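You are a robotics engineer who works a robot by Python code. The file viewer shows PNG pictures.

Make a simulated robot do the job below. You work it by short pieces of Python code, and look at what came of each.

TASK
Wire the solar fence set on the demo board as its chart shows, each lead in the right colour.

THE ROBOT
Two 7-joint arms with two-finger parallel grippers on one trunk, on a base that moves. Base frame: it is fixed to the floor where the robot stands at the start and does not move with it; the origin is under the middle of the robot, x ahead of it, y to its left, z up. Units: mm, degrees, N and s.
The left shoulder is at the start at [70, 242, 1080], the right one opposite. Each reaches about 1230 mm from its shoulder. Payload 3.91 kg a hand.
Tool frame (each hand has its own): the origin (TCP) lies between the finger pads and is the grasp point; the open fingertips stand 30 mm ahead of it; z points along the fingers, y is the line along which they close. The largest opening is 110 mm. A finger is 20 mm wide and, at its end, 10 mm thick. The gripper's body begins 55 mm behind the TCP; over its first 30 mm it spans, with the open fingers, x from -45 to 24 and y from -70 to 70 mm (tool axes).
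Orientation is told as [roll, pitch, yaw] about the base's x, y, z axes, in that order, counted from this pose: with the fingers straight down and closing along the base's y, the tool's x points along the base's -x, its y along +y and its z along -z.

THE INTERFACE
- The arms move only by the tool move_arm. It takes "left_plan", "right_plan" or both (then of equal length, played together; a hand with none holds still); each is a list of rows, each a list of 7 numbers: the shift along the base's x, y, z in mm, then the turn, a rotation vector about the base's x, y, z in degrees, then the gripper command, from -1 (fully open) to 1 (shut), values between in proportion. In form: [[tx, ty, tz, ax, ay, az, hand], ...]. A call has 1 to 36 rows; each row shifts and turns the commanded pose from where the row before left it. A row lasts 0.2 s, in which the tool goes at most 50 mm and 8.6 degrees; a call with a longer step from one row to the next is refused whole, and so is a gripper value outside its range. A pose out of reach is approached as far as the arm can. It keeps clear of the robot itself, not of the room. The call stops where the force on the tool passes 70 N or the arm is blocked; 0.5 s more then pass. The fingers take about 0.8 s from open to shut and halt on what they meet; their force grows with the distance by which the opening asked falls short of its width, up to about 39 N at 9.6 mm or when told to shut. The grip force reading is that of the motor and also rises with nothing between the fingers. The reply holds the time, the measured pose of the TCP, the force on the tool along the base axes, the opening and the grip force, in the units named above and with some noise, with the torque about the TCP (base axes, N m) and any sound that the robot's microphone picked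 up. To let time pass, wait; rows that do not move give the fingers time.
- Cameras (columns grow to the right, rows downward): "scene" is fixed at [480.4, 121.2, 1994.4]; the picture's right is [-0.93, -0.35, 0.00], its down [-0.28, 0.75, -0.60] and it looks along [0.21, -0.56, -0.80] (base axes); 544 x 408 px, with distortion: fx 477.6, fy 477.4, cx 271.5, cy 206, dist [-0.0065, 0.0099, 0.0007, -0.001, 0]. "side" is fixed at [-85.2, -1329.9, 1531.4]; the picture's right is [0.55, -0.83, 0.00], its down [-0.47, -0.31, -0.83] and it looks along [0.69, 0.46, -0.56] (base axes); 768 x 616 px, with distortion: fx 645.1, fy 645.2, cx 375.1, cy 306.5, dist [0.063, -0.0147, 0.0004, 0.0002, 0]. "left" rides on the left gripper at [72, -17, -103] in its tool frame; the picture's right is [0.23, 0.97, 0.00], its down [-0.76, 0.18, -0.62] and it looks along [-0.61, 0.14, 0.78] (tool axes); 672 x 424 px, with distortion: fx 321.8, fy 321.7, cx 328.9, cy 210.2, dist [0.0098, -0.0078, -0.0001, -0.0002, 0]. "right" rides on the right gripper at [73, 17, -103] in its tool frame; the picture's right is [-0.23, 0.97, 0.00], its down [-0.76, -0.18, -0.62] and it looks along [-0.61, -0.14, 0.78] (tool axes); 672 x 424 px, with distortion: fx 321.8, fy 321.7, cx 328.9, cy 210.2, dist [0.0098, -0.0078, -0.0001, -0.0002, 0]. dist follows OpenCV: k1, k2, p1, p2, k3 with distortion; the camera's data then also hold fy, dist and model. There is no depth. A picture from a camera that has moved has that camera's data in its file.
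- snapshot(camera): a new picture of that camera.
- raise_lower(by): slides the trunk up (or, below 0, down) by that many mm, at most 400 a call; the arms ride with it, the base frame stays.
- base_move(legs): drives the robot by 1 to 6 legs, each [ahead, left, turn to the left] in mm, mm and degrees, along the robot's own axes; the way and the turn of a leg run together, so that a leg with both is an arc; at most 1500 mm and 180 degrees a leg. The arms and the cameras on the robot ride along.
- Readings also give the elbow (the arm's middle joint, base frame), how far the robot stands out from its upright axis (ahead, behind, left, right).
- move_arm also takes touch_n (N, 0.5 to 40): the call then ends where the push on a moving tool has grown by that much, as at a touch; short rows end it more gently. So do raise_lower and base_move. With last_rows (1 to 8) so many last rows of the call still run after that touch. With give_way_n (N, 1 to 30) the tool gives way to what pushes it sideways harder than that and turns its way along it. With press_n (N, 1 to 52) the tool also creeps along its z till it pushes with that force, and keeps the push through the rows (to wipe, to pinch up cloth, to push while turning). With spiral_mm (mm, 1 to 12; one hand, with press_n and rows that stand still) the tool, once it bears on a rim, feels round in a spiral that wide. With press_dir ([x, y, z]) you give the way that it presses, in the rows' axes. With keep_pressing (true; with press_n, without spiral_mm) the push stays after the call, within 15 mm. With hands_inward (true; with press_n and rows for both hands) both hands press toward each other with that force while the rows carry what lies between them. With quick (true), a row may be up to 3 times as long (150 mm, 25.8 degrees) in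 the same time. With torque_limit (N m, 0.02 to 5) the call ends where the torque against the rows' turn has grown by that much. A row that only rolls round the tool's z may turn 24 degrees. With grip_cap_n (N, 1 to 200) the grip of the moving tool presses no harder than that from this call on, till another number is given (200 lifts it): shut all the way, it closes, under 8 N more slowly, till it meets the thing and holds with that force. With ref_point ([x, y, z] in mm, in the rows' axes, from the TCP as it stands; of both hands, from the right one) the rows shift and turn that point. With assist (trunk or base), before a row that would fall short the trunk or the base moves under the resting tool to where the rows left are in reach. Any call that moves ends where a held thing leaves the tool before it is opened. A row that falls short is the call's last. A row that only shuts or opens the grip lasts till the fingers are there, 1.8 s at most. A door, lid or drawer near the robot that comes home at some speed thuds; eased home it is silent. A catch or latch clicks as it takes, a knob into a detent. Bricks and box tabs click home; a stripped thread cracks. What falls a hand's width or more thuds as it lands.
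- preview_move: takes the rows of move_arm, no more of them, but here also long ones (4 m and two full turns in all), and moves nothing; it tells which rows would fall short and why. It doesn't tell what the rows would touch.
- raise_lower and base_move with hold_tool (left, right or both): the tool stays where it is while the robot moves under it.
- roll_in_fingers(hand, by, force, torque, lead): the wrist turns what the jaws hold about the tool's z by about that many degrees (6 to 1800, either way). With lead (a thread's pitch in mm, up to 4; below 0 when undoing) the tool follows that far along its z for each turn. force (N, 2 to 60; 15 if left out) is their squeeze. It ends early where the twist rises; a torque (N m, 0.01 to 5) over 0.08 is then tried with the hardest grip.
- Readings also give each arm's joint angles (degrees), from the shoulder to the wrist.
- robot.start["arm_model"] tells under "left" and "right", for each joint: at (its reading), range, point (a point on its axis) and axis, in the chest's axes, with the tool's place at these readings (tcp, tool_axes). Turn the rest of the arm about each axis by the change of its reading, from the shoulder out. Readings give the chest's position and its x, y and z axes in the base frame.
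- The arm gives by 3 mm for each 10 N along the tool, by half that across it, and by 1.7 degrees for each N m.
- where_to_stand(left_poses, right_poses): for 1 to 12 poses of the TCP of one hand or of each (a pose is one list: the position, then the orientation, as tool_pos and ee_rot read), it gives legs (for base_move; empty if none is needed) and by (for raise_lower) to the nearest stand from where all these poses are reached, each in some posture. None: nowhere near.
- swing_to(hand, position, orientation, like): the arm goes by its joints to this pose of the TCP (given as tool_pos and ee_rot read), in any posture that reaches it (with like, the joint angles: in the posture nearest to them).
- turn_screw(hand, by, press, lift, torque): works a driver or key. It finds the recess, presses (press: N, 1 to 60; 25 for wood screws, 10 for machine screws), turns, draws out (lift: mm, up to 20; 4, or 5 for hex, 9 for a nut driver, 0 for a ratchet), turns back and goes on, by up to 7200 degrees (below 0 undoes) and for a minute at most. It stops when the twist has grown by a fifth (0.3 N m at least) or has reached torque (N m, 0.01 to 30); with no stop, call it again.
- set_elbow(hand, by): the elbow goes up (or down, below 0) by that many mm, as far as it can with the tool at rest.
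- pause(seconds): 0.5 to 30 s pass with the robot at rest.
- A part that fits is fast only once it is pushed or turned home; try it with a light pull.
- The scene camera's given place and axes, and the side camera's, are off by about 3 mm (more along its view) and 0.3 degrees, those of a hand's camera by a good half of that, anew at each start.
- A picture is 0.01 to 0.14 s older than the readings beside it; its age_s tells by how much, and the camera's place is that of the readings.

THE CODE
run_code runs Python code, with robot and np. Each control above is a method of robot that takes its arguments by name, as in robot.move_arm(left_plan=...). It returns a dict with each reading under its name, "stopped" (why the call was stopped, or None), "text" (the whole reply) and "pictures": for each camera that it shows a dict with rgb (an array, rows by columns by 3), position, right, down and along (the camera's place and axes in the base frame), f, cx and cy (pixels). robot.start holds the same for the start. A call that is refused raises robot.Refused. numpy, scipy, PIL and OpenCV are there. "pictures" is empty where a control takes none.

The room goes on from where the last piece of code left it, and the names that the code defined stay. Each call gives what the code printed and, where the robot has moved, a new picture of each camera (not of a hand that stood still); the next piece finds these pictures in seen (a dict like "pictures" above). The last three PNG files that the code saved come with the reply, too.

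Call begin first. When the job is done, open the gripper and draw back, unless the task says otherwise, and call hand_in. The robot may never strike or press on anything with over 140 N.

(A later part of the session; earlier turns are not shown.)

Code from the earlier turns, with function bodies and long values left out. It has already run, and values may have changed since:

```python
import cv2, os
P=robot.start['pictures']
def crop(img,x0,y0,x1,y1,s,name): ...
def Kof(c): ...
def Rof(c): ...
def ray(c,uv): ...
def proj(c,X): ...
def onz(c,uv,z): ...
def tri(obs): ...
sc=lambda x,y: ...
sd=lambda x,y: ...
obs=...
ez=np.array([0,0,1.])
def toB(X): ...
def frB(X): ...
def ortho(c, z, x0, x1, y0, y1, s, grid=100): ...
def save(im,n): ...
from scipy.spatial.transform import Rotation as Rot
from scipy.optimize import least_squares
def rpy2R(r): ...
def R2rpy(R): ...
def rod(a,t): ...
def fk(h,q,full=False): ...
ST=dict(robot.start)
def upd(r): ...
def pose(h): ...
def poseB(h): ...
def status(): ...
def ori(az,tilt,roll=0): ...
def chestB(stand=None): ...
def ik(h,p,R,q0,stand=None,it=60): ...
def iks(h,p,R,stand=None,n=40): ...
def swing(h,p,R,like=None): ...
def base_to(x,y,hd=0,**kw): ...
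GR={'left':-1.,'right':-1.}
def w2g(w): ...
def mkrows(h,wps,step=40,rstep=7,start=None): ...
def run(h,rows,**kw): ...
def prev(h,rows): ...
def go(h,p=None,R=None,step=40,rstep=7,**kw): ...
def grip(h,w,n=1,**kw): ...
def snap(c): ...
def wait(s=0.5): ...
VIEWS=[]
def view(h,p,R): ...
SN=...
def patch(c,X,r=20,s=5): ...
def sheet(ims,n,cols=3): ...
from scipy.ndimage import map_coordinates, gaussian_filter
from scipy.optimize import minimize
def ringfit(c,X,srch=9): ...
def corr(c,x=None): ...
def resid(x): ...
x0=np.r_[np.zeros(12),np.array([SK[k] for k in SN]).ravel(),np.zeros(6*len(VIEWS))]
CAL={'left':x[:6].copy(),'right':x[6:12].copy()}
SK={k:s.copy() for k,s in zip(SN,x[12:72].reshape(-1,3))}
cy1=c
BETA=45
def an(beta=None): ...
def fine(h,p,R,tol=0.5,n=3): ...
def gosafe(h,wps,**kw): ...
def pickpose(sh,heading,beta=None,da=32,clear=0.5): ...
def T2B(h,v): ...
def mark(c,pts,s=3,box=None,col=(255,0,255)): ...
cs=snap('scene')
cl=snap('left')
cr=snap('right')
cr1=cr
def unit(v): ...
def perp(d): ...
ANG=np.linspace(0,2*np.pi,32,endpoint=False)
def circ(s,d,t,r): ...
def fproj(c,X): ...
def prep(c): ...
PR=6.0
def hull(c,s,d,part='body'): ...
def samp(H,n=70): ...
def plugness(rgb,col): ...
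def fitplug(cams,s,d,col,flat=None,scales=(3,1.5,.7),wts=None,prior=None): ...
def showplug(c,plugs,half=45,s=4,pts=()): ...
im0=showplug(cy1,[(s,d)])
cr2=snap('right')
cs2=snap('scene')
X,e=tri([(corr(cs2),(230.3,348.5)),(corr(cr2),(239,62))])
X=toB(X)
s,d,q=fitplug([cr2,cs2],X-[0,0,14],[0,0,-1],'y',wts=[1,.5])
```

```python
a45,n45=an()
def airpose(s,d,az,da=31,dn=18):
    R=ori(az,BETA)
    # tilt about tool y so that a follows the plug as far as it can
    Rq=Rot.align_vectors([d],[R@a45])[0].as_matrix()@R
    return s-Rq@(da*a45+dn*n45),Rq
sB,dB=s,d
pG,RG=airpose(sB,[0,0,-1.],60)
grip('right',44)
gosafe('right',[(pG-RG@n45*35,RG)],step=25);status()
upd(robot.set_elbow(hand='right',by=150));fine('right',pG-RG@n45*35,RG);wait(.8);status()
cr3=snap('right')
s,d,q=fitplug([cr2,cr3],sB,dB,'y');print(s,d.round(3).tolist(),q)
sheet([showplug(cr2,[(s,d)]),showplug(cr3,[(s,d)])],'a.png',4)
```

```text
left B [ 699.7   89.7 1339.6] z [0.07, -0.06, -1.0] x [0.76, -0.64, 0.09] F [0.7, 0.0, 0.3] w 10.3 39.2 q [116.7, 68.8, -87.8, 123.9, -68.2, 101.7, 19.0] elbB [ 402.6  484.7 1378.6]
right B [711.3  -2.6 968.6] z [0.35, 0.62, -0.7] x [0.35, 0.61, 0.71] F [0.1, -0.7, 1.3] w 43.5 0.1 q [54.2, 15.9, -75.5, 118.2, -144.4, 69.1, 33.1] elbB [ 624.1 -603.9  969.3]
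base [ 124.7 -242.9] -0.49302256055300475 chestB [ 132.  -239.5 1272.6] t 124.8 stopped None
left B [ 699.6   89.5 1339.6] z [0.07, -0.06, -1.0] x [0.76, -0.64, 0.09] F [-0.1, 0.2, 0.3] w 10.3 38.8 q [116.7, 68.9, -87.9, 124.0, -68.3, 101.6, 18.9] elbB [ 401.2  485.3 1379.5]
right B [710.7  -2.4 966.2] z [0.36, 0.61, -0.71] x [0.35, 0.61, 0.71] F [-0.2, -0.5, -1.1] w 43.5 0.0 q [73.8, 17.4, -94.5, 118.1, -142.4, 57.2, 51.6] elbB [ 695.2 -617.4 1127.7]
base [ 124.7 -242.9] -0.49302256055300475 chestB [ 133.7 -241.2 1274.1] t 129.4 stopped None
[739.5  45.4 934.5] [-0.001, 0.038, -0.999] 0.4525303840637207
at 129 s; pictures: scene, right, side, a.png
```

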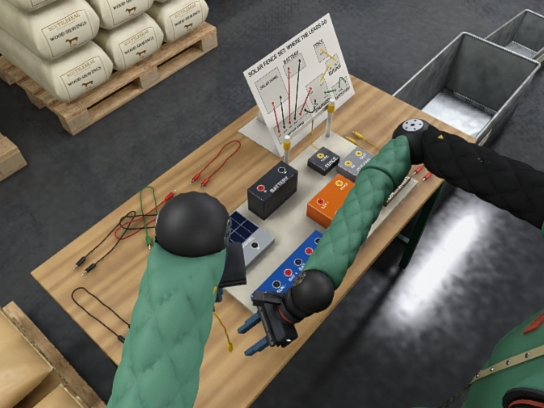

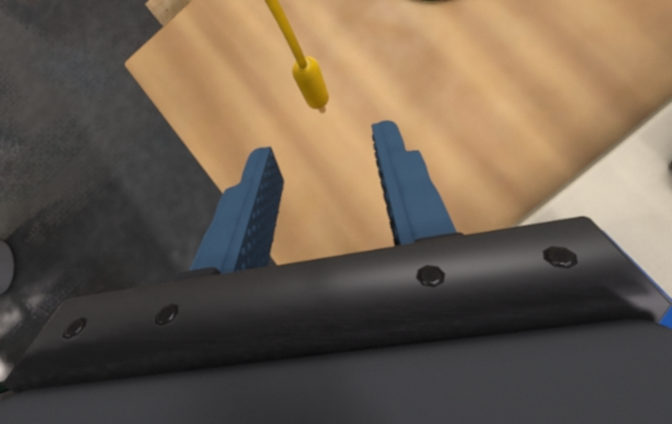

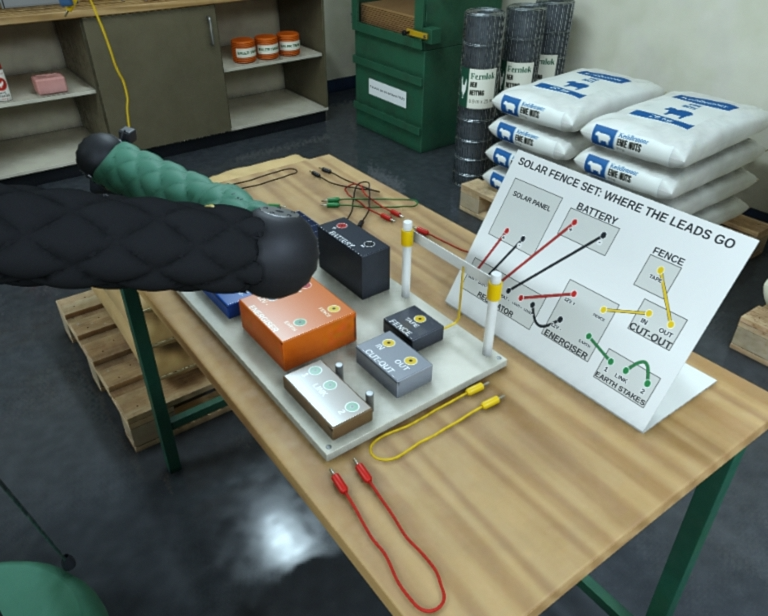

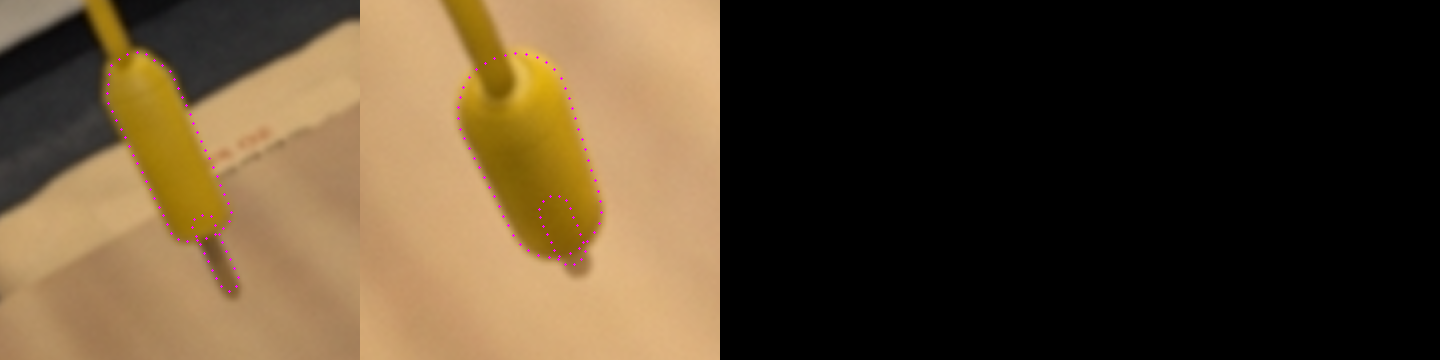

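```python
PR=5.6
s,d,q=fitplug([cr2,cr3],s,d,'y');print(s,d.round(3).tolist(),q)
pG,RG=airpose(s,unit(d*.5+[0,0,-.5]),60)
go('right',pG,RG,step=10);fine('right',pG,RG);wait()
cr4=snap('right')
for w in (30,20,13,0): grip('right',w)
wait();status();cr5=snap('right')
pR0=poseB('right')
sheet([showplug(cr2,[(s,d)]),showplug(cr3,[(s,d)]),showplug(cr4,[(s,d)]),showplug(cr5,[(s,d)])],'a.png',4)
```

```text
[739.2  44.4 934.9] [-0.014, -0.013, -1.0] 0.49751877784729004
left B [ 699.6   89.5 1339.6] z [0.07, -0.06, -1.0] x [0.76, -0.64, 0.09] F [-0.2, -0.2, 0.7] w 10.3 39.1 q [116.7, 68.8, -87.8, 123.9, -68.2, 101.7, 19.0] elbB [ 401.7  484.8 1380.8]
right B [729.7  27.1 966.2] z [0.36, 0.6, -0.71] x [0.36, 0.62, 0.7] F [-0.4, 0.1, 0.4] w 10.6 38.9 q [74.6, 14.0, -94.3, 113.6, -140.3, 56.5, 50.7] elbB [ 702.1 -587.6 1131.9]
base [ 124.7 -242.9] -0.49302256055300475 chestB [ 131.5 -240.7 1273.6] t 137.2 stopped None
at 137 s; pictures: scene, right, side, a.png
```

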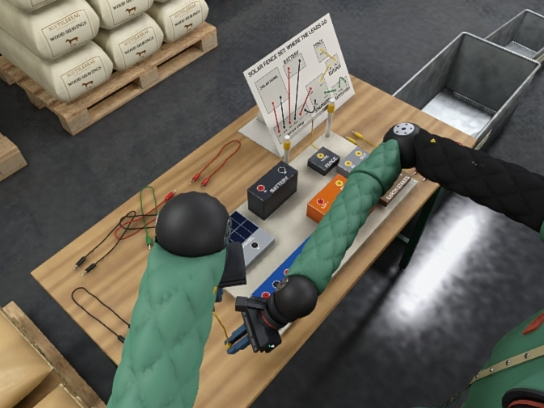

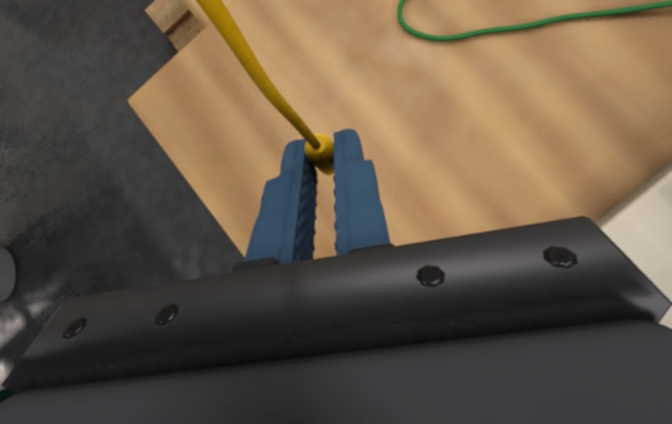

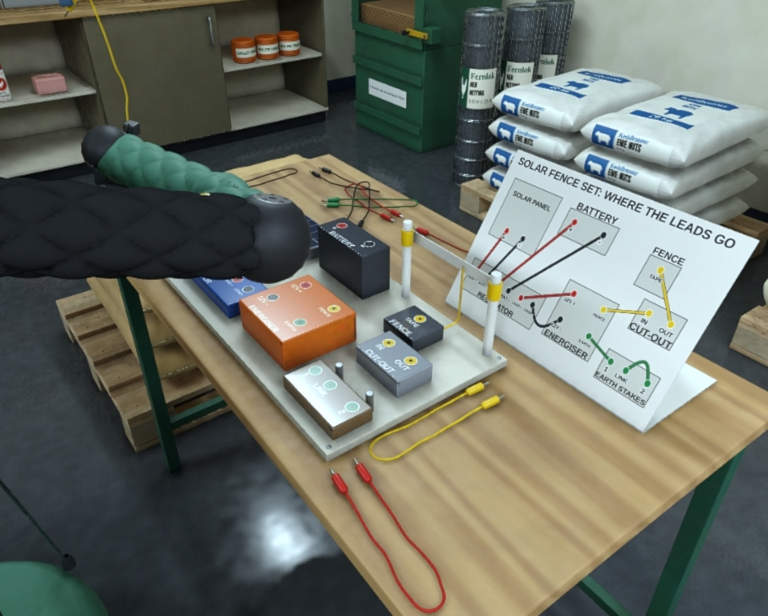

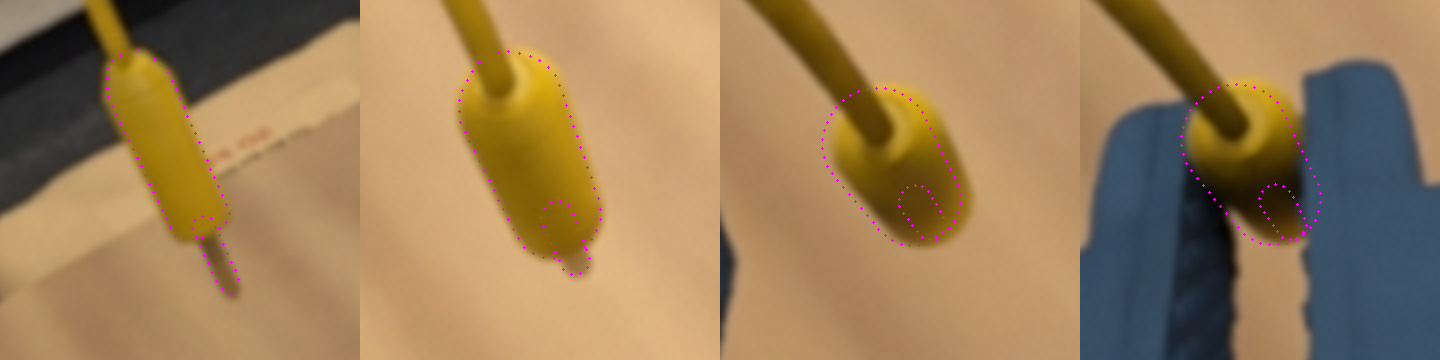

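```python
def rows2(wps,step=30,rstep=6):
    cur={h:poseB(h) for h in GR};out={h:[] for h in GR}
    for wp in wps:
        dd={}
        for h in GR:
            p,R=cur[h];p1,R1=wp.get(h,(None,None));p1=p if p1 is None else np.array(p1,float);R1=R if R1 is None else R1
            dd[h]=(frB(p1-p),frB(Rot.from_matrix(R1@R.T).as_rotvec(degrees=True)));cur[h]=(p1,R1)
        n=max(1,int(np.ceil(max(max(np.linalg.norm(a)/step,np.linalg.norm(b)/rstep) for a,b in dd.values()))))
        for h in GR: out[h]+=[[float(x) for x in [*(dd[h][0]/n),*(dd[h][1]/n),GR[h]]] for _ in range(n)]
    return out
def go2(wps,**kw):
    o=rows2(wps,**kw)
    for i in range(0,len(o['left']),36):
        a=dict(left_plan=o['left'][i:i+36],right_plan=o['right'][i:i+36])
        t=robot.preview_move(**a)['text']
        if 'every row' not in t: print('PREVIEW:',t);return False
        r=upd(robot.move_arm(**a))
        if r['stopped']: print('STOP',r['stopped']);return False
    return True
go2([{'left':([740,130,1230],ori(-30,20)),'right':([740,-70,1020],ori(45,45))},{'left':([780,100,1100],ori(-25,45)),'right':([780,-100,1100],ori(25,45))}],step=20,rstep=4);wait(1);status()
```

```text
left B [ 782.2   98.1 1099.8] z [0.64, -0.3, -0.71] x [0.64, -0.3, 0.7] F [0.1, -0.3, 0.6] w 10.3 39.6 q [93.1, 81.0, -98.3, 133.1, -119.7, 47.5, 38.5] elbB [ 319.7  525.3 1279. ]
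right B [ 780.2  -97.9 1099.4] z [0.64, 0.3, -0.71] x [0.64, 0.3, 0.7] F [0.3, 0.4, -0.8] w 10.5 38.7 q [80.1, 21.3, -85.1, 122.7, -140.9, 83.8, 75.0] elbB [ 698.9 -657.9 1192.3]
base [ 124.7 -242.9] -0.49302256055300475 chestB [ 132.5 -242.  1277.7] t 141.5 stopped None
at 142 s; pictures: scene, right, left, side
```

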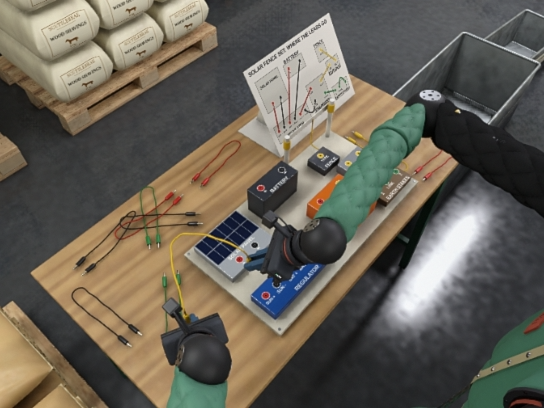

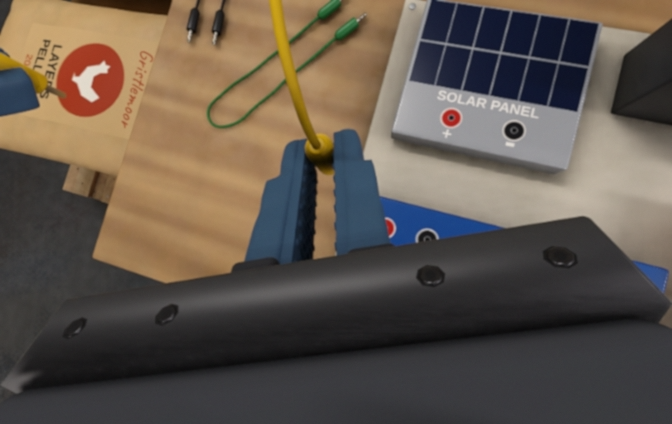

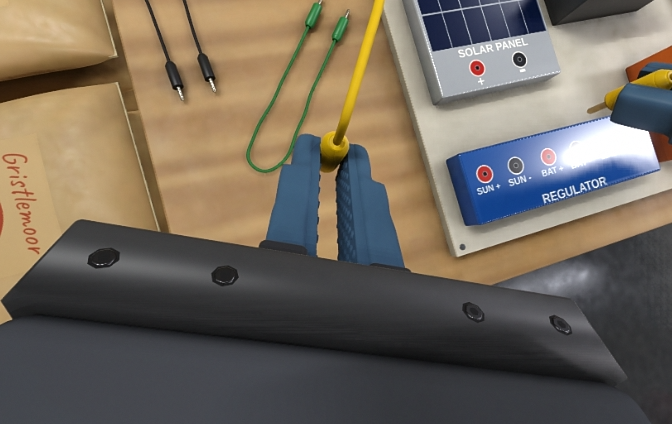

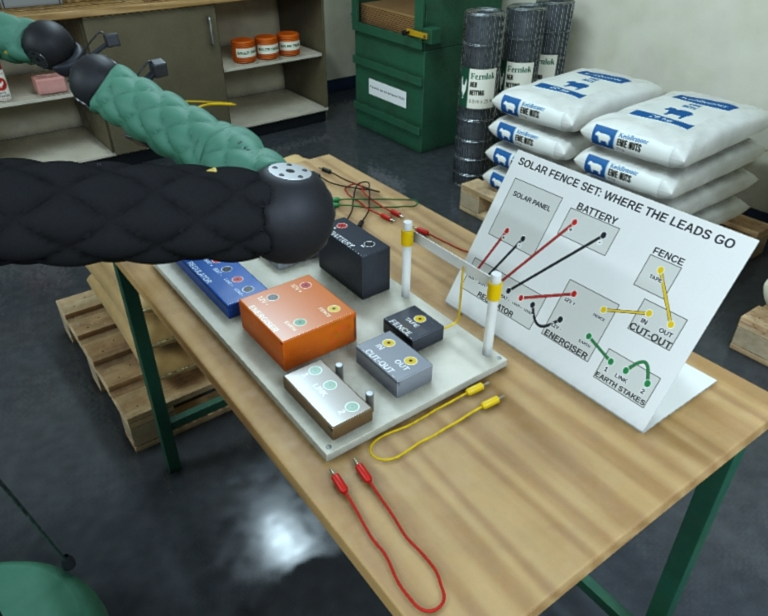

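```python
IH={'left':[32.,22.3,0.,0.],'right':[31.,18.5,0.,0.]}   # along, across, angle(deg, toward n), y
def plugB(h,ih=None,ps=None):
    da,dn,t,y=IH[h] if ih is None else ih;p,R=poseB(h) if ps is None else ps;t=np.radians(t)
    return p+R@(da*a45+dn*n45+[0,y,0]),R@(np.cos(t)*a45+np.sin(t)*n45)
cl=snap('left');cr=snap('right')
sheet([showplug(cl,[plugB('left')],35,8),showplug(cr,[plugB('left')],56,5),showplug(cr,[plugB('right')],35,8),showplug(cl,[plugB('right')],56,5)],'a.png',2)
```

```text
at 142 s; pictures: a.png
```

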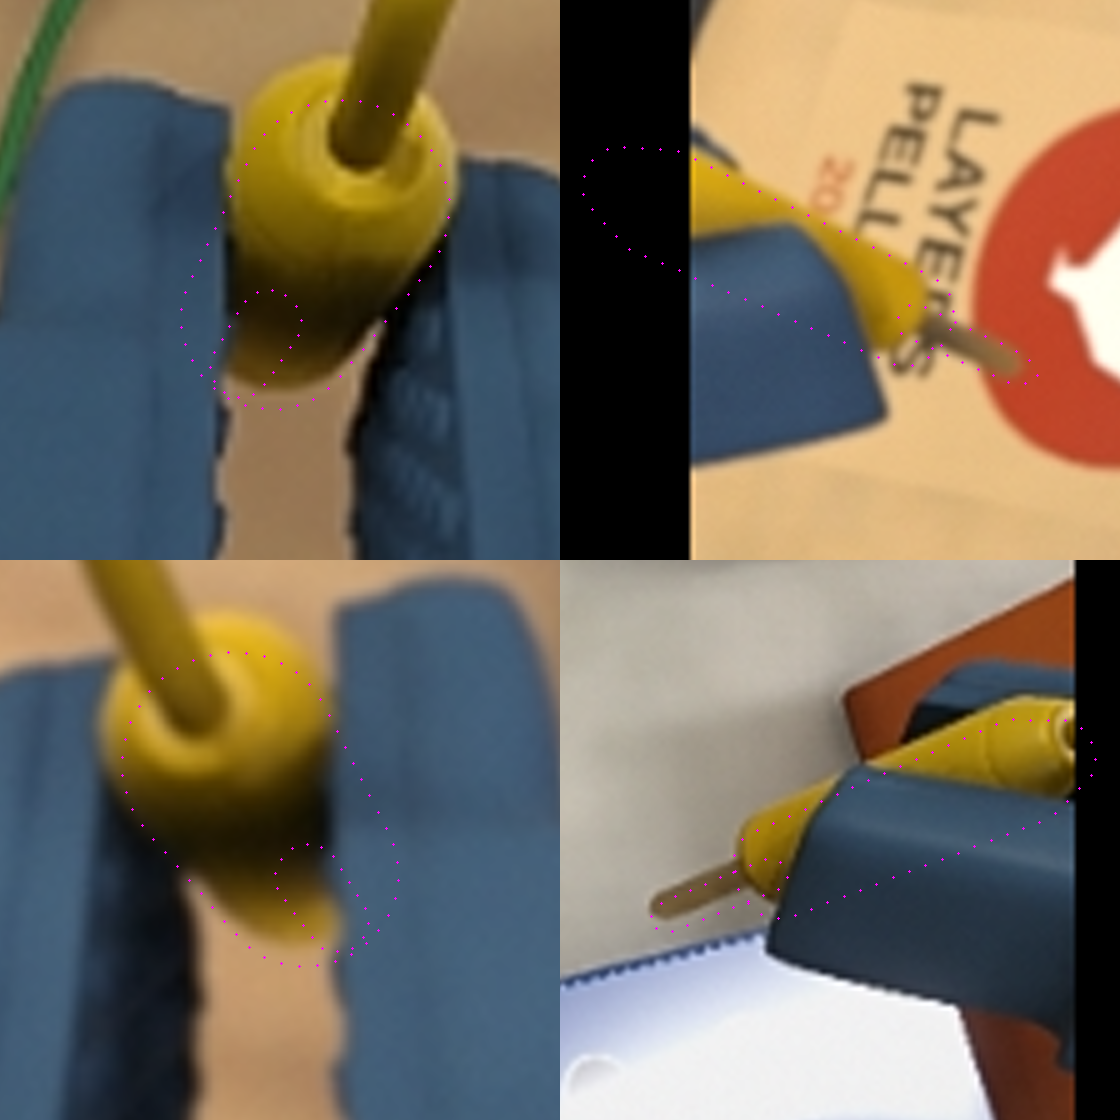

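```python
def fingerness(rgb):
    f=rgb.astype('f4')+3;r,g,b=f[...,0],f[...,1],f[...,2]
    return ((b-r)/(b+r)>.10)&(b<175)&(b>g*.98)
def fit_ih(h,cams,col,ih0,free=(0,1,2,3),wts=(1,.5),pri=(2,4,6,1.0)):
    cs=[prep(c) for c in cams];ps=poseB(h);ms=[plugness(c['rgb'],col) for c in cs]
    fm=[gaussian_filter(fingerness(c['rgb']).astype('f4'),.7) for c in cs]
    ih=np.array(ih0,float);free=list(free);scl=np.array([1,1,3,1.])
    for sg in (3,1.6,.8):
        gs=[gaussian_filter(m,sg*.7) for m in ms]
        def E(x):
            v=ih.copy();v[free]+=x*scl[free];s,d=plugB(h,v,ps);e=0
            for w,c,g,f in zip(wts,cs,gs,fm):
                pt,nr=samp(hull(c,s,d),140);a=pt-nr*sg;b=pt+nr*sg
                M=lambda im,q:map_coordinates(im,q.T[::-1],order=1,mode='nearest')
                ok=1-np.maximum(M(f,pt+nr*2),M(f,pt-nr*1.5))
                e-=w*(ok*(M(g,a)-M(g,b))).mean()
            return e+0.004*np.sum(((v-ih0)/pri)**2)
        n=len(free);r=minimize(E,np.zeros(n),method='Nelder-Mead',options={'initial_simplex':np.vstack([np.zeros(n),np.eye(n)*sg*.5]),'xatol':.03,'fatol':1e-4,'maxfev':400})
        ih[free]+=r.x*scl[free]
    return ih
for h,cams in [('left',[cl,cr]),('right',[cr,cl])]:
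    print(h,fit_ih(h,cams[:1],'y',IH[h],free=(1,2,3)),fit_ih(h,cams,'y',IH[h]))
    IH[h]=fit_ih(h,cams,'y',IH[h])
sheet([showplug(cl,[plugB('left')],35,6),showplug(cr,[plugB('left')],42,5),showplug(cr,[plugB('right')],35,6),showplug(cl,[plugB('right')],42,5)],'a.png',4)
```

```text
left [32.  23.5 -1.7 -0.3] [29.3 22.7 -0.8 -0.8]
right [31.  20.4  0.5 -0.2] [29.5 20.1  1.   0. ]
at 142 s; pictures: a.png
```

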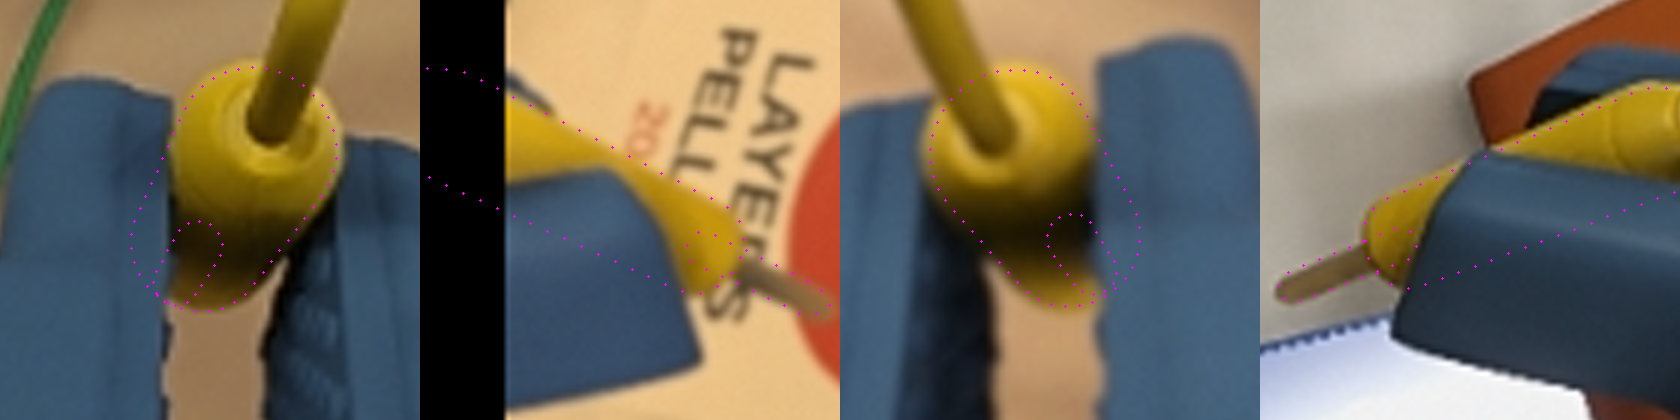

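```python
print(proj(P['scene'],[[-85,-1330,z] for z in (0,500,1000,1500)]))
base_to(125,-440)
go2([{'left':([820,-490,1090],ori(-25,45)),'right':([800,-700,1090],ori(25,45))}]);wait();status()
```

```text
[[488.9 264.5]
 [534.6 200.8]
 [604.9 103.1]
 [729.7 -67.8]]
left B [ 816.8 -487.1 1088.4] z [0.64, -0.3, -0.71] x [0.64, -0.3, 0.71] F [-0.4, 0.6, -0.3] w 10.3 39.2 q [88.3, 34.3, -94.9, 125.5, -138.7, 70.9, 76.0] elbB [ 664.3   75.7 1265.2]
right B [ 799.7 -700.7 1088.4] z [0.64, 0.3, -0.71] x [0.64, 0.3, 0.71] F [0.2, 0.0, -0.5] w 10.5 38.8 q [76.3, 69.8, -81.6, 132.9, -128.0, 55.6, 47.0] elbB [  403.4 -1178.6  1235.3]
base [ 118.3 -437.8] -0.5930225605530026 chestB [ 133.7 -443.6 1280.3] t 148.5 stopped None
at 149 s; pictures: scene, right, left, side
```

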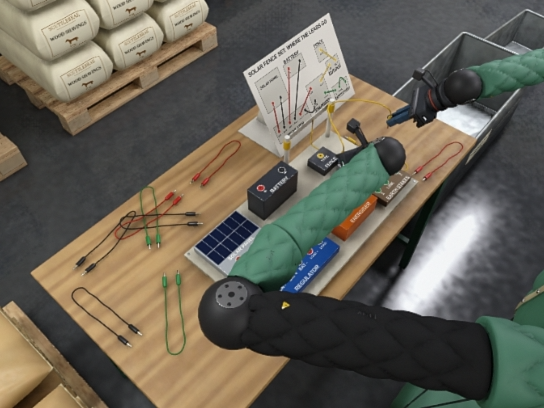

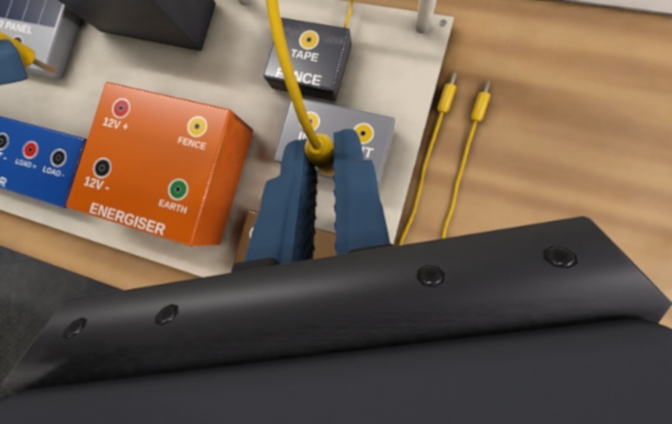

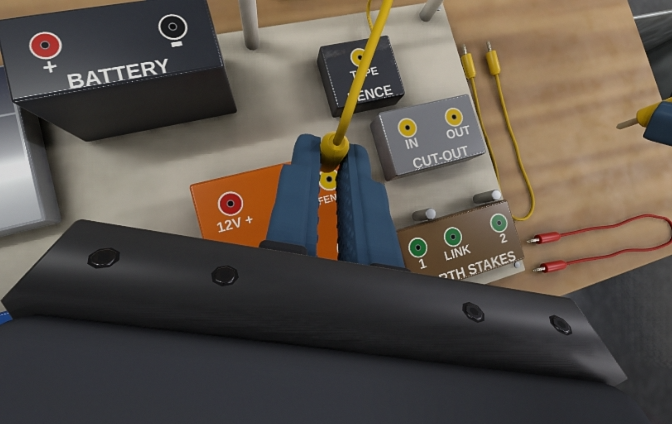

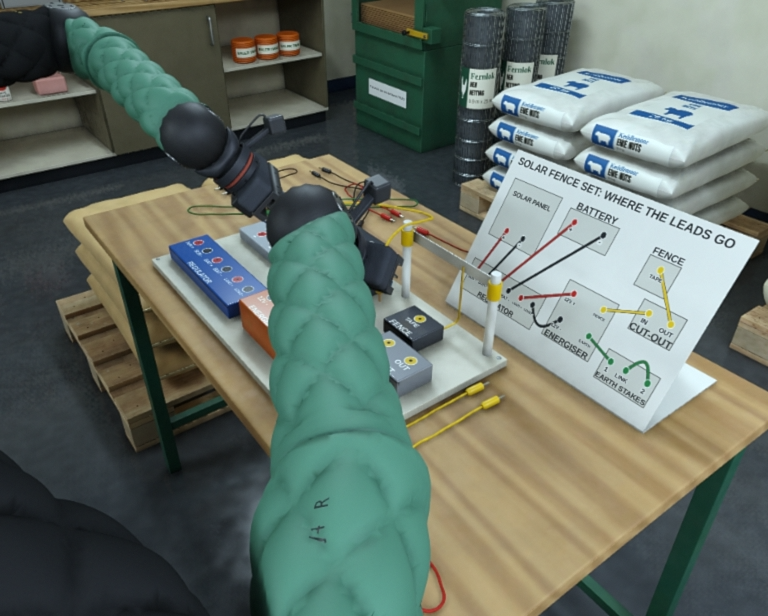

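```python
def inspose(h,S,az,dz=0,back=0,side=0,beta=None):
    da,dn,t,y=IH[h];R=ori(az,BETA-t) if beta is None else ori(az,beta)
    s,d=plugB(h,None,(np.zeros(3),R))
    u=np.array([np.cos(np.radians(az)),np.sin(np.radians(az)),0]);v=np.cross(ez,u)
    return np.array(S)+[0,0,dz]-u*back+v*side-(s+15*d),R
print(plugB('left',[30,20,5,0],(np.zeros(3),ori(0,40)))[1].round(3).tolist())
def tip(h): s,d=plugB(h);return s+15*d
go2([{'left':inspose('left',SK['TAPE'],-25,110,60),'right':([800,-780,1050],ori(25,45))},{'left':inspose('left',SK['TAPE'],-25,12,30,-12),'right':([800,-790,1020],ori(25,45))}],step=20);wait(.8);status()
cl=snap('left');X,rms,con,rad=ringfit(corr(cl),SK['TAPE']);print(X-SK['TAPE'],rms,con,rad)
save(mark(cl,[X],4,(230,20,450,220)),'a.png')
```

```text
[0.0, 0.0, -1.0]
left B [ 922.  -589.3  955.5] z [0.65, -0.3, -0.7] x [0.63, -0.29, 0.72] F [0.2, 0.8, -0.1] w 10.3 38.9 q [79.9, 20.9, -98.5, 103.2, -147.3, 61.9, 75.1] elbB [ 707.2  -42.7 1185.5]
right B [ 800.3 -791.  1021.3] z [0.64, 0.3, -0.71] x [0.64, 0.3, 0.71] F [0.8, -0.1, 1.0] w 10.5 38.6 q [72.1, 77.7, -85.5, 128.8, -128.4, 43.6, 39.2] elbB [  331.5 -1203.1  1237.7]
base [ 118.4 -437.7] -0.5930225605530026 chestB [ 133.9 -444.  1279.9] t 152.8 stopped None
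[-1.1 -0.4  0. ] 0.6679576262016671 0.0 8.881864601859636
at 153 s; pictures: scene, right, left, side, a.png
```

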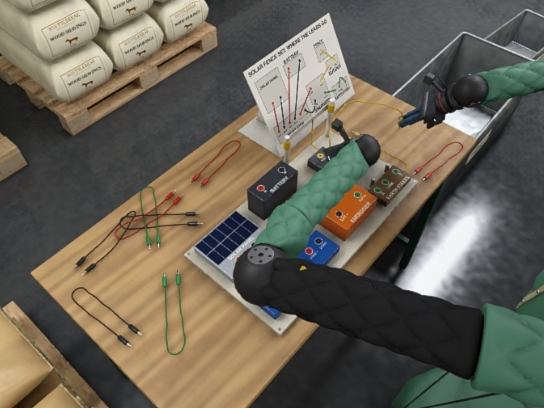

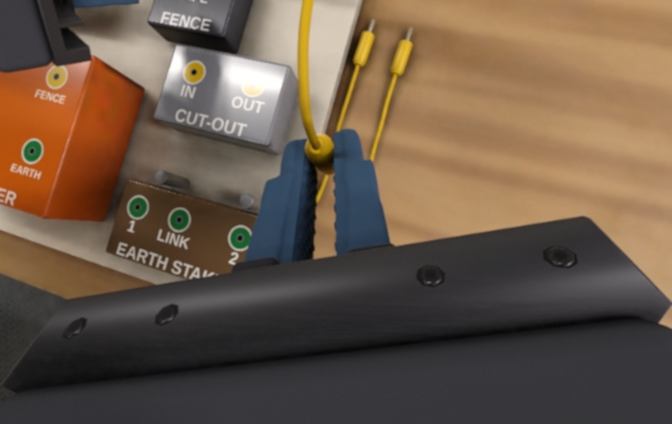

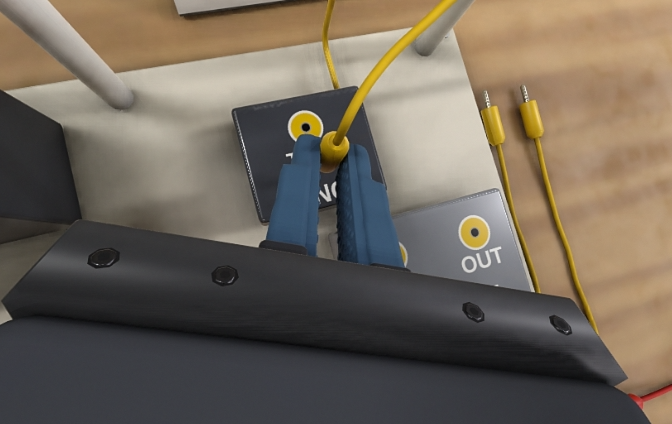

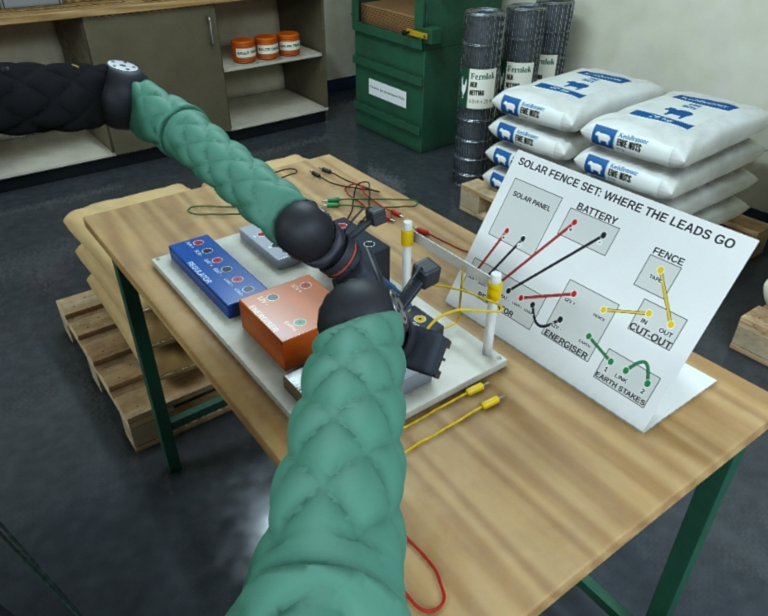

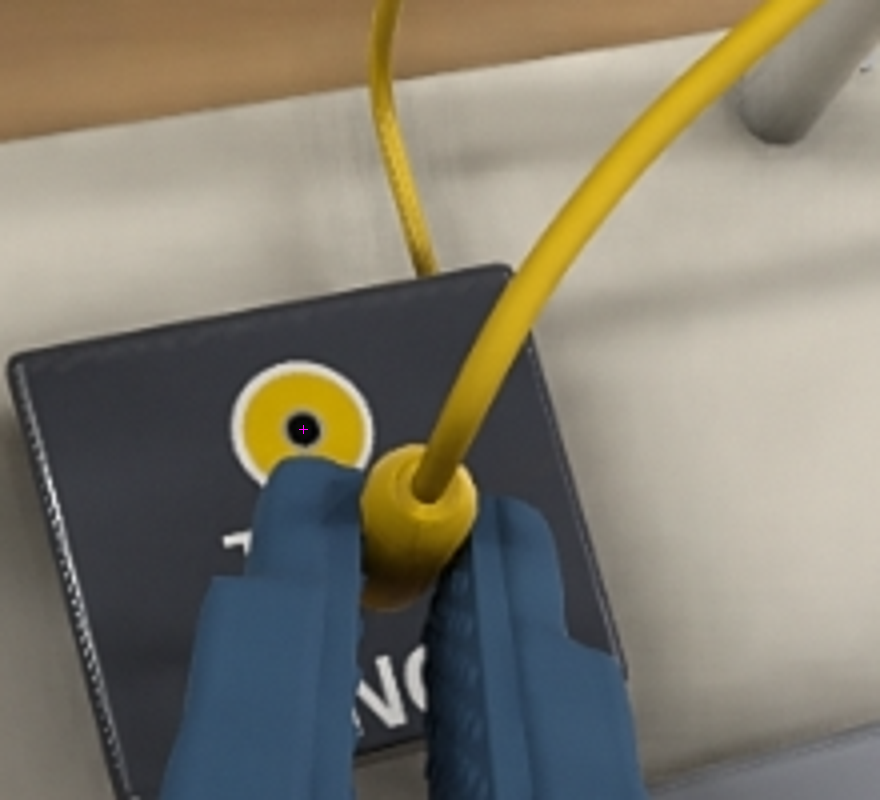

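```python
def still(h,n=2): return [[0,0,0,0,0,0,GR[h]]]*n
def F(h): return toB(ST[h+'_wrist_force'])
SX=X.copy()
p,R=inspose('left',SX,-25,4);go('left',p,R,step=10);fine('left',p,R,tol=.3,n=4);wait()
print('tip',tip('left')-SX,F('left'))
cl=snap('left');im1=showplug(cl,[plugB('left')],45,5,[SX])
r=run('left',[[0,0,-1.,0,0,0,GR['left']]]*12,touch_n=4);wait();print('tip',tip('left')-SX,F('left'),ST['left_wrist_torque'])
print([l for l in r['text'].split('\n') if not l.startswith(('left','right','chest','robot','trunk','stands'))])
cl=snap('left');sheet([im1,showplug(cl,[plugB('left')],45,5,[SX])],'a.png',2)
```

```text
tip [-1.   1.1  4.1] [ 0.5 -0.7  0.2]
STOP left stopped in row 9 (left hand): the force on the tool changed by as much as was asked; the commanded pose now lies on the row's line, as far along as the tool got
tip [-0.1  1.2 -0. ] [-0.3  1.8  1.7] [0.03, -0.08, 0.06]
['time: 159.9', "stopped in row 9 (left hand): the force on the tool changed by as much as was asked; the commanded pose now lies on the row's line, as far along as the tool got"]
at 160 s; pictures: scene, left, side, a.png
```

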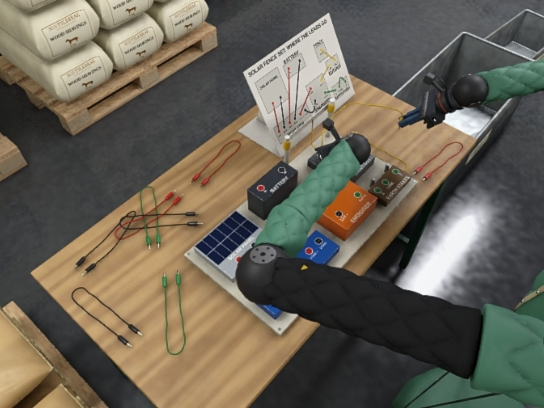

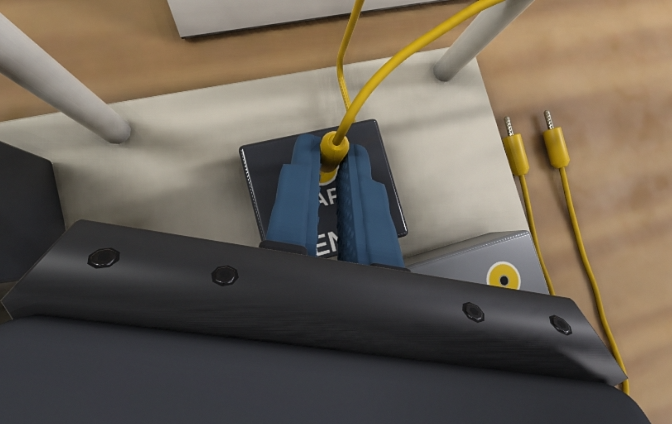

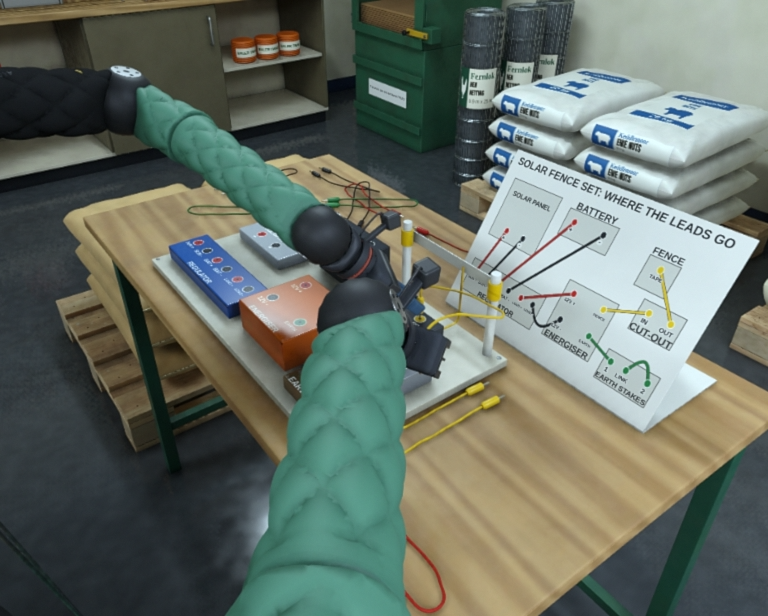

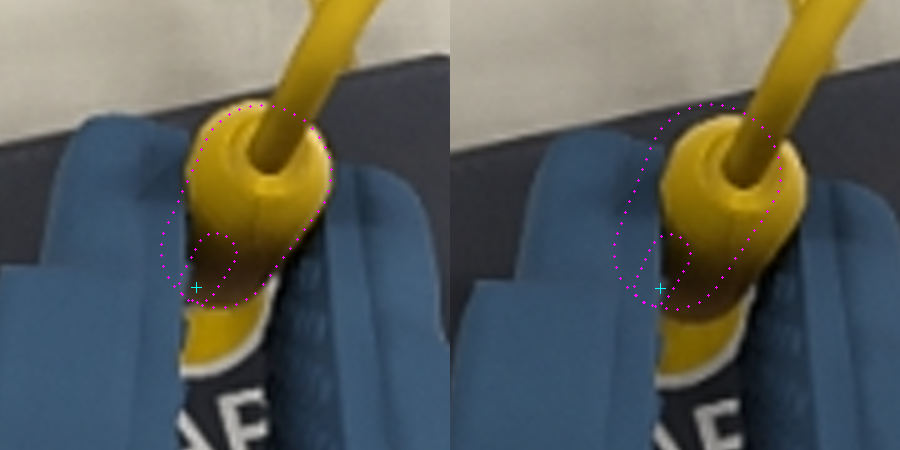

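```python
print(toB(cl['position']),T2B('left',[72,-17,-103]))
for i in range(5):
    wait(.5);print(ST['time'],tip('left')-SX,F('left'),toB(ST['chest position']),ST['left_joint angles'])
run('left',[[0,0,2.,0,0,0,GR['left']]]*3)
print(ST['time'],tip('left')-SX)
for i in range(8):
    wait(.5);c=snap('left');print(ST['time'],tip('left')-SX,toB(c['position'])-T2B('left',[72,-17,-103]),F('left'),toB(ST['chest position']),ST['left_joint angles'])
```

```text
[ 935.5 -565.  1065.1] [ 936.4 -563.9 1064. ]
160.9 [0.1 1.2 0. ] [1.6 2.2 2.6] [ 132.4 -444.6 1278.9] [79.2, 20.1, -98.5, 99.0, -147.0, 59.0, 73.5]
161.4 [ 0.1  1.1 -0.1] [0.2 2.7 2.6] [ 132.4 -444.6 1278.9] [79.2, 20.1, -98.5, 99.0, -147.0, 59.0, 73.5]
161.9 [ 0.1  1.1 -0.1] [0.5 1.9 3. ] [ 132.4 -444.6 1278.9] [79.2, 20.1, -98.5, 99.0, -147.0, 59.0, 73.5]
162.4 [ 0.1  1.1 -0.1] [0.7 1.5 3.2] [ 132.4 -444.6 1278.9] [79.2, 20.1, -98.5, 99.0, -147.0, 59.0, 73.5]
163.0 [ 0.1  1.1 -0.1] [1.4 2.1 3. ] [ 132.4 -444.6 1278.9] [79.2, 20.1, -98.5, 99.0, -147.0, 59.0, 73.5]
164.6 [-1.  -1.2  5.3]
165.1 [-1.1 -0.7  5.6] [0.8 2.1 2.1] [-1.  -0.9  0.8] [ 132.6 -445.  1278.9] [79.5, 20.3, -98.1, 99.3, -146.3, 59.0, 73.1]
165.6 [-1.1 -0.7  5.6] [0.8 2.1 2.1] [-0.2  0.6 -0.1] [ 132.6 -445.  1278.9] [79.5, 20.3, -98.1, 99.3, -146.3, 59.0, 73.1]
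166.1 [-1.1 -0.7  5.6] [0.8 2.1 2. ] [-0.4  0.1 -0.7] [ 132.6 -445.  1278.9] [79.5, 20.3, -98.1, 99.3, -146.3, 59.0, 73.1]
166.6 [-1.1 -0.7  5.6] [0.8 2.1 2. ] [ 0.4  0.3 -0.1] [ 132.6 -445.  1278.9] [79.5, 20.3, -98.1, 99.3, -146.3, 59.0, 73.1]
167.1 [-1.1 -0.7  5.6] [0.8 2.1 2. ] [-0.1  0.5 -0.5] [ 132.6 -445.  1278.9] [79.5, 20.3, -98.1, 99.3, -146.3, 59.0, 73.1]
167.6 [-1.1 -0.7  5.5] [0.8 2.1 2.1] [-0.3 -0.2 -0.2] [ 132.6 -445.  1278.9] [79.5, 20.3, -98.1, 99.3, -146.3, 59.0, 73.1]
168.1 [-1.1 -0.7  5.6] [0.8 2.1 2. ] [ 0.4 -0.  -0.3] [ 132.6 -445.  1278.9] [79.5, 20.3, -98.1, 99.3, -146.3, 59.0, 73.1]
168.6 [-1.1 -0.7  5.5] [0.8 2.1 2.1] [-0.8 -0.4  0.3] [ 132.6 -445.  1278.9] [79.5, 20.3, -98.1, 99.3, -146.3, 59.0, 73.1]
at 169 s; pictures: scene, left, side
```

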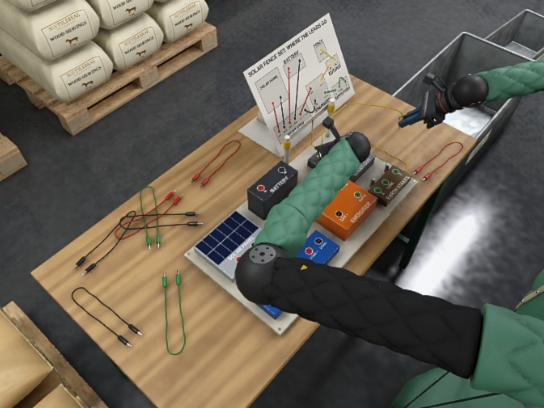

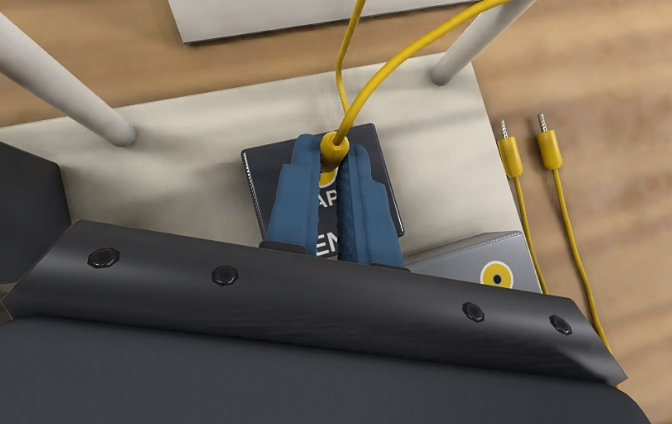

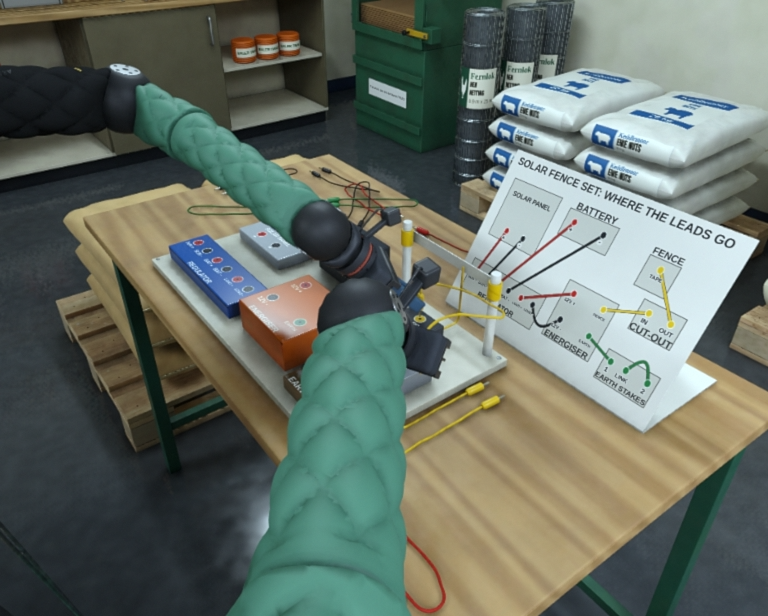

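```python
np.set_printoptions(precision=2)
ref={}
for v in VIEWS:
    pt=v['tR'].T@(v['position']-v['tp']);Rt=Rof(v)@v['tR']
    ref.setdefault(v['name'],[]).append((pt,Rt))
for h in ref:
    Rm=Rot.from_matrix([r for p,r in ref[h]]).mean().as_matrix();pm=np.mean([p for p,r in ref[h]],0)
    print(h,pm,Rm.round(3).tolist())
    for p,r in ref[h]: print('  ',p,Rot.from_matrix(Rm.T@r).as_rotvec(degrees=True))
    ref[h]=(pm,Rm)
def fromtool(v):
    pm,Rm=ref[v['name']];d=dict(v);d['position']=v['tp']+v['tR']@pm;d['right'],d['down'],d['along']=Rm@v['tR'].T;return d
V0=VIEWS
for nm,VV in [('cam',V0),('tool',[fromtool(v) for v in V0])]:
    VIEWS=VV;s_=least_squares(resid,x0,loss='soft_l1');print(nm,s_.cost,s_.x[:12],s_.x[72:].reshape(-1,6).std(0))
VIEWS=V0
np.set_printoptions(precision=1)
```

```text
right [  73.83   17.75 -103.25] [[-0.227, 0.974, -0.001], [-0.762, -0.178, -0.623], [-0.607, -0.141, 0.782]]
   [  75.25   16.93 -105.11] [ 0.03 -0.03 -0.03]
   [  73.76   16.55 -103.36] [ 0.06  0.11 -0.1 ]
   [  75.07   20.34 -104.92] [-0.06 -0.02 -0.08]
   [  72.72   18.32 -101.09] [-0.07  0.08 -0.06]
   [  73.72   15.88 -101.74] [-0.05 -0.07 -0.  ]
   [  73.39   16.98 -102.19] [ 0.02 -0.01 -0.02]
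   [  74.97   16.96 -104.37] [ 0.09 -0.08  0.02]
   [  72.09   18.52 -104.01] [-0.04  0.    0.04]
   [  72.92   19.38 -101.88] [0.06 0.01 0.04]
   [  73.7    17.64 -102.82] [-0.03  0.04  0.08]
   [  74.57   17.74 -104.23] [-0.01 -0.02  0.13]
left [  72.77  -17.64 -103.69] [[0.228, 0.974, 0.001], [-0.761, 0.178, -0.624], [-0.607, 0.141, 0.782]]
   [  73.93  -17.6  -104.94] [ 0.1  -0.13 -0.12]
   [  70.92  -19.05 -103.38] [-0.13 -0.16  0.14]
   [  73.81  -19.03 -102.78] [0.05 0.13 0.02]
   [  74.12  -15.56 -102.8 ] [-0.18  0.19  0.08]
   [  73.02  -17.55 -103.03] [ 0.05  0.02 -0.01]
   [  70.8   -17.03 -105.2 ] [ 0.11 -0.05 -0.1 ]
cam 51.04389881714519 [ 0.09 -0.06 -0.63 -0.16 -0.24  0.14  0.95  0.7   3.41  0.17 -0.15  0.05] [0.18 0.38 0.35 0.1  0.07 0.04]
tool 61.47484181572354 [ 0.87  1.09  1.21 -0.07 -0.13  0.06  1.41  1.77  5.08  0.29  0.02 -0.04] [0.24 0.35 0.61 0.05 0.04 0.07]
at 169 s; pictures: none, as the robot has not moved
```

```python
np.set_printoptions(precision=2)
def holepx(c,uv,r=7):
    g=c['rgb'].astype(float).max(2);x,y=int(round(uv[0])),int(round(uv[1]));w=np.clip(90-g[y-r:y+r+1,x-r:x+r+1],0,None)
    yy,xx=np.mgrid[y-r:y+r+1,x-r:x+r+1];return np.array([(w*xx).sum(),(w*yy).sum()])/w.sum()
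uv=(497,279)
for mv in [(0,0,0)]*4+[(0,0,1),(0,0,-1),(1,0,0),(-1,0,0),(0,1,0),(0,-1,0),(0,0,3),(0,0,-3)]:
    run('left',[[*map(float,frB(mv)),0,0,0,GR['left']]]);wait(.5);c=snap('left');uv=holepx(c,uv)
    print(mv,poseB('left')[0],toB(c['position']),uv,ST['left_joint angles'][:4])
np.set_printoptions(precision=1)
```

```text
(0, 0, 0) [ 949.76 -591.34  946.3 ] [ 936.66 -563.45 1071.7 ] [496.67 279.32] [79.5, 20.3, -98.1, 99.3]
(0, 0, 0) [ 949.76 -591.34  946.3 ] [ 936.66 -563.45 1071.7 ] [496.62 279.39] [79.5, 20.3, -98.1, 99.3]
(0, 0, 0) [ 949.76 -591.34  946.2 ] [ 936.66 -563.45 1071.7 ] [496.64 279.37] [79.5, 20.3, -98.1, 99.3]
(0, 0, 0) [ 949.76 -591.34  946.3 ] [ 936.66 -563.45 1071.7 ] [496.65 279.34] [79.5, 20.3, -98.1, 99.3]
(0, 0, 1) [ 949.76 -591.34  946.3 ] [ 936.66 -563.45 1071.7 ] [496.66 279.34] [79.5, 20.3, -98.1, 99.3]
(0, 0, -1) [ 949.17 -589.75  945.5 ] [ 935.82 -563.76 1070.3 ] [496.78 277.87] [79.4, 20.3, -98.1, 99.4]
(1, 0, 0) [ 951.25 -590.47  945.4 ] [ 938.32 -563.9  1069.9 ] [498.74 280.83] [79.4, 20.3, -98.1, 99.1]
(-1, 0, 0) [ 950.35 -590.06  945.9 ] [ 936.06 -562.4  1069.9 ] [497.87 280.86] [79.4, 20.3, -98.1, 99.3]
(0, 1, 0) [ 950.17 -589.59  946.2 ] [ 935.98 -561.89 1070.2 ] [497.86 280.56] [79.4, 20.4, -98.1, 99.4]
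(0, -1, 0) [ 950.49 -589.58  944.  ] [ 936.87 -564.01 1068.7 ] [497.87 281.04] [79.3, 20.3, -98.1, 99.3]
(0, 0, 3) [ 949.59 -590.02  949.8 ] [ 936.21 -564.26 1072.7 ] [495.13 280.95] [79.5, 20.4, -97.9, 99.4]
(0, 0, -3) [ 950.28 -589.87  944.2 ] [ 936.35 -563.46 1070.  ] [497.01 280.57] [79.2, 20.3, -97.9, 99.3]
at 180 s; pictures: scene, side
```

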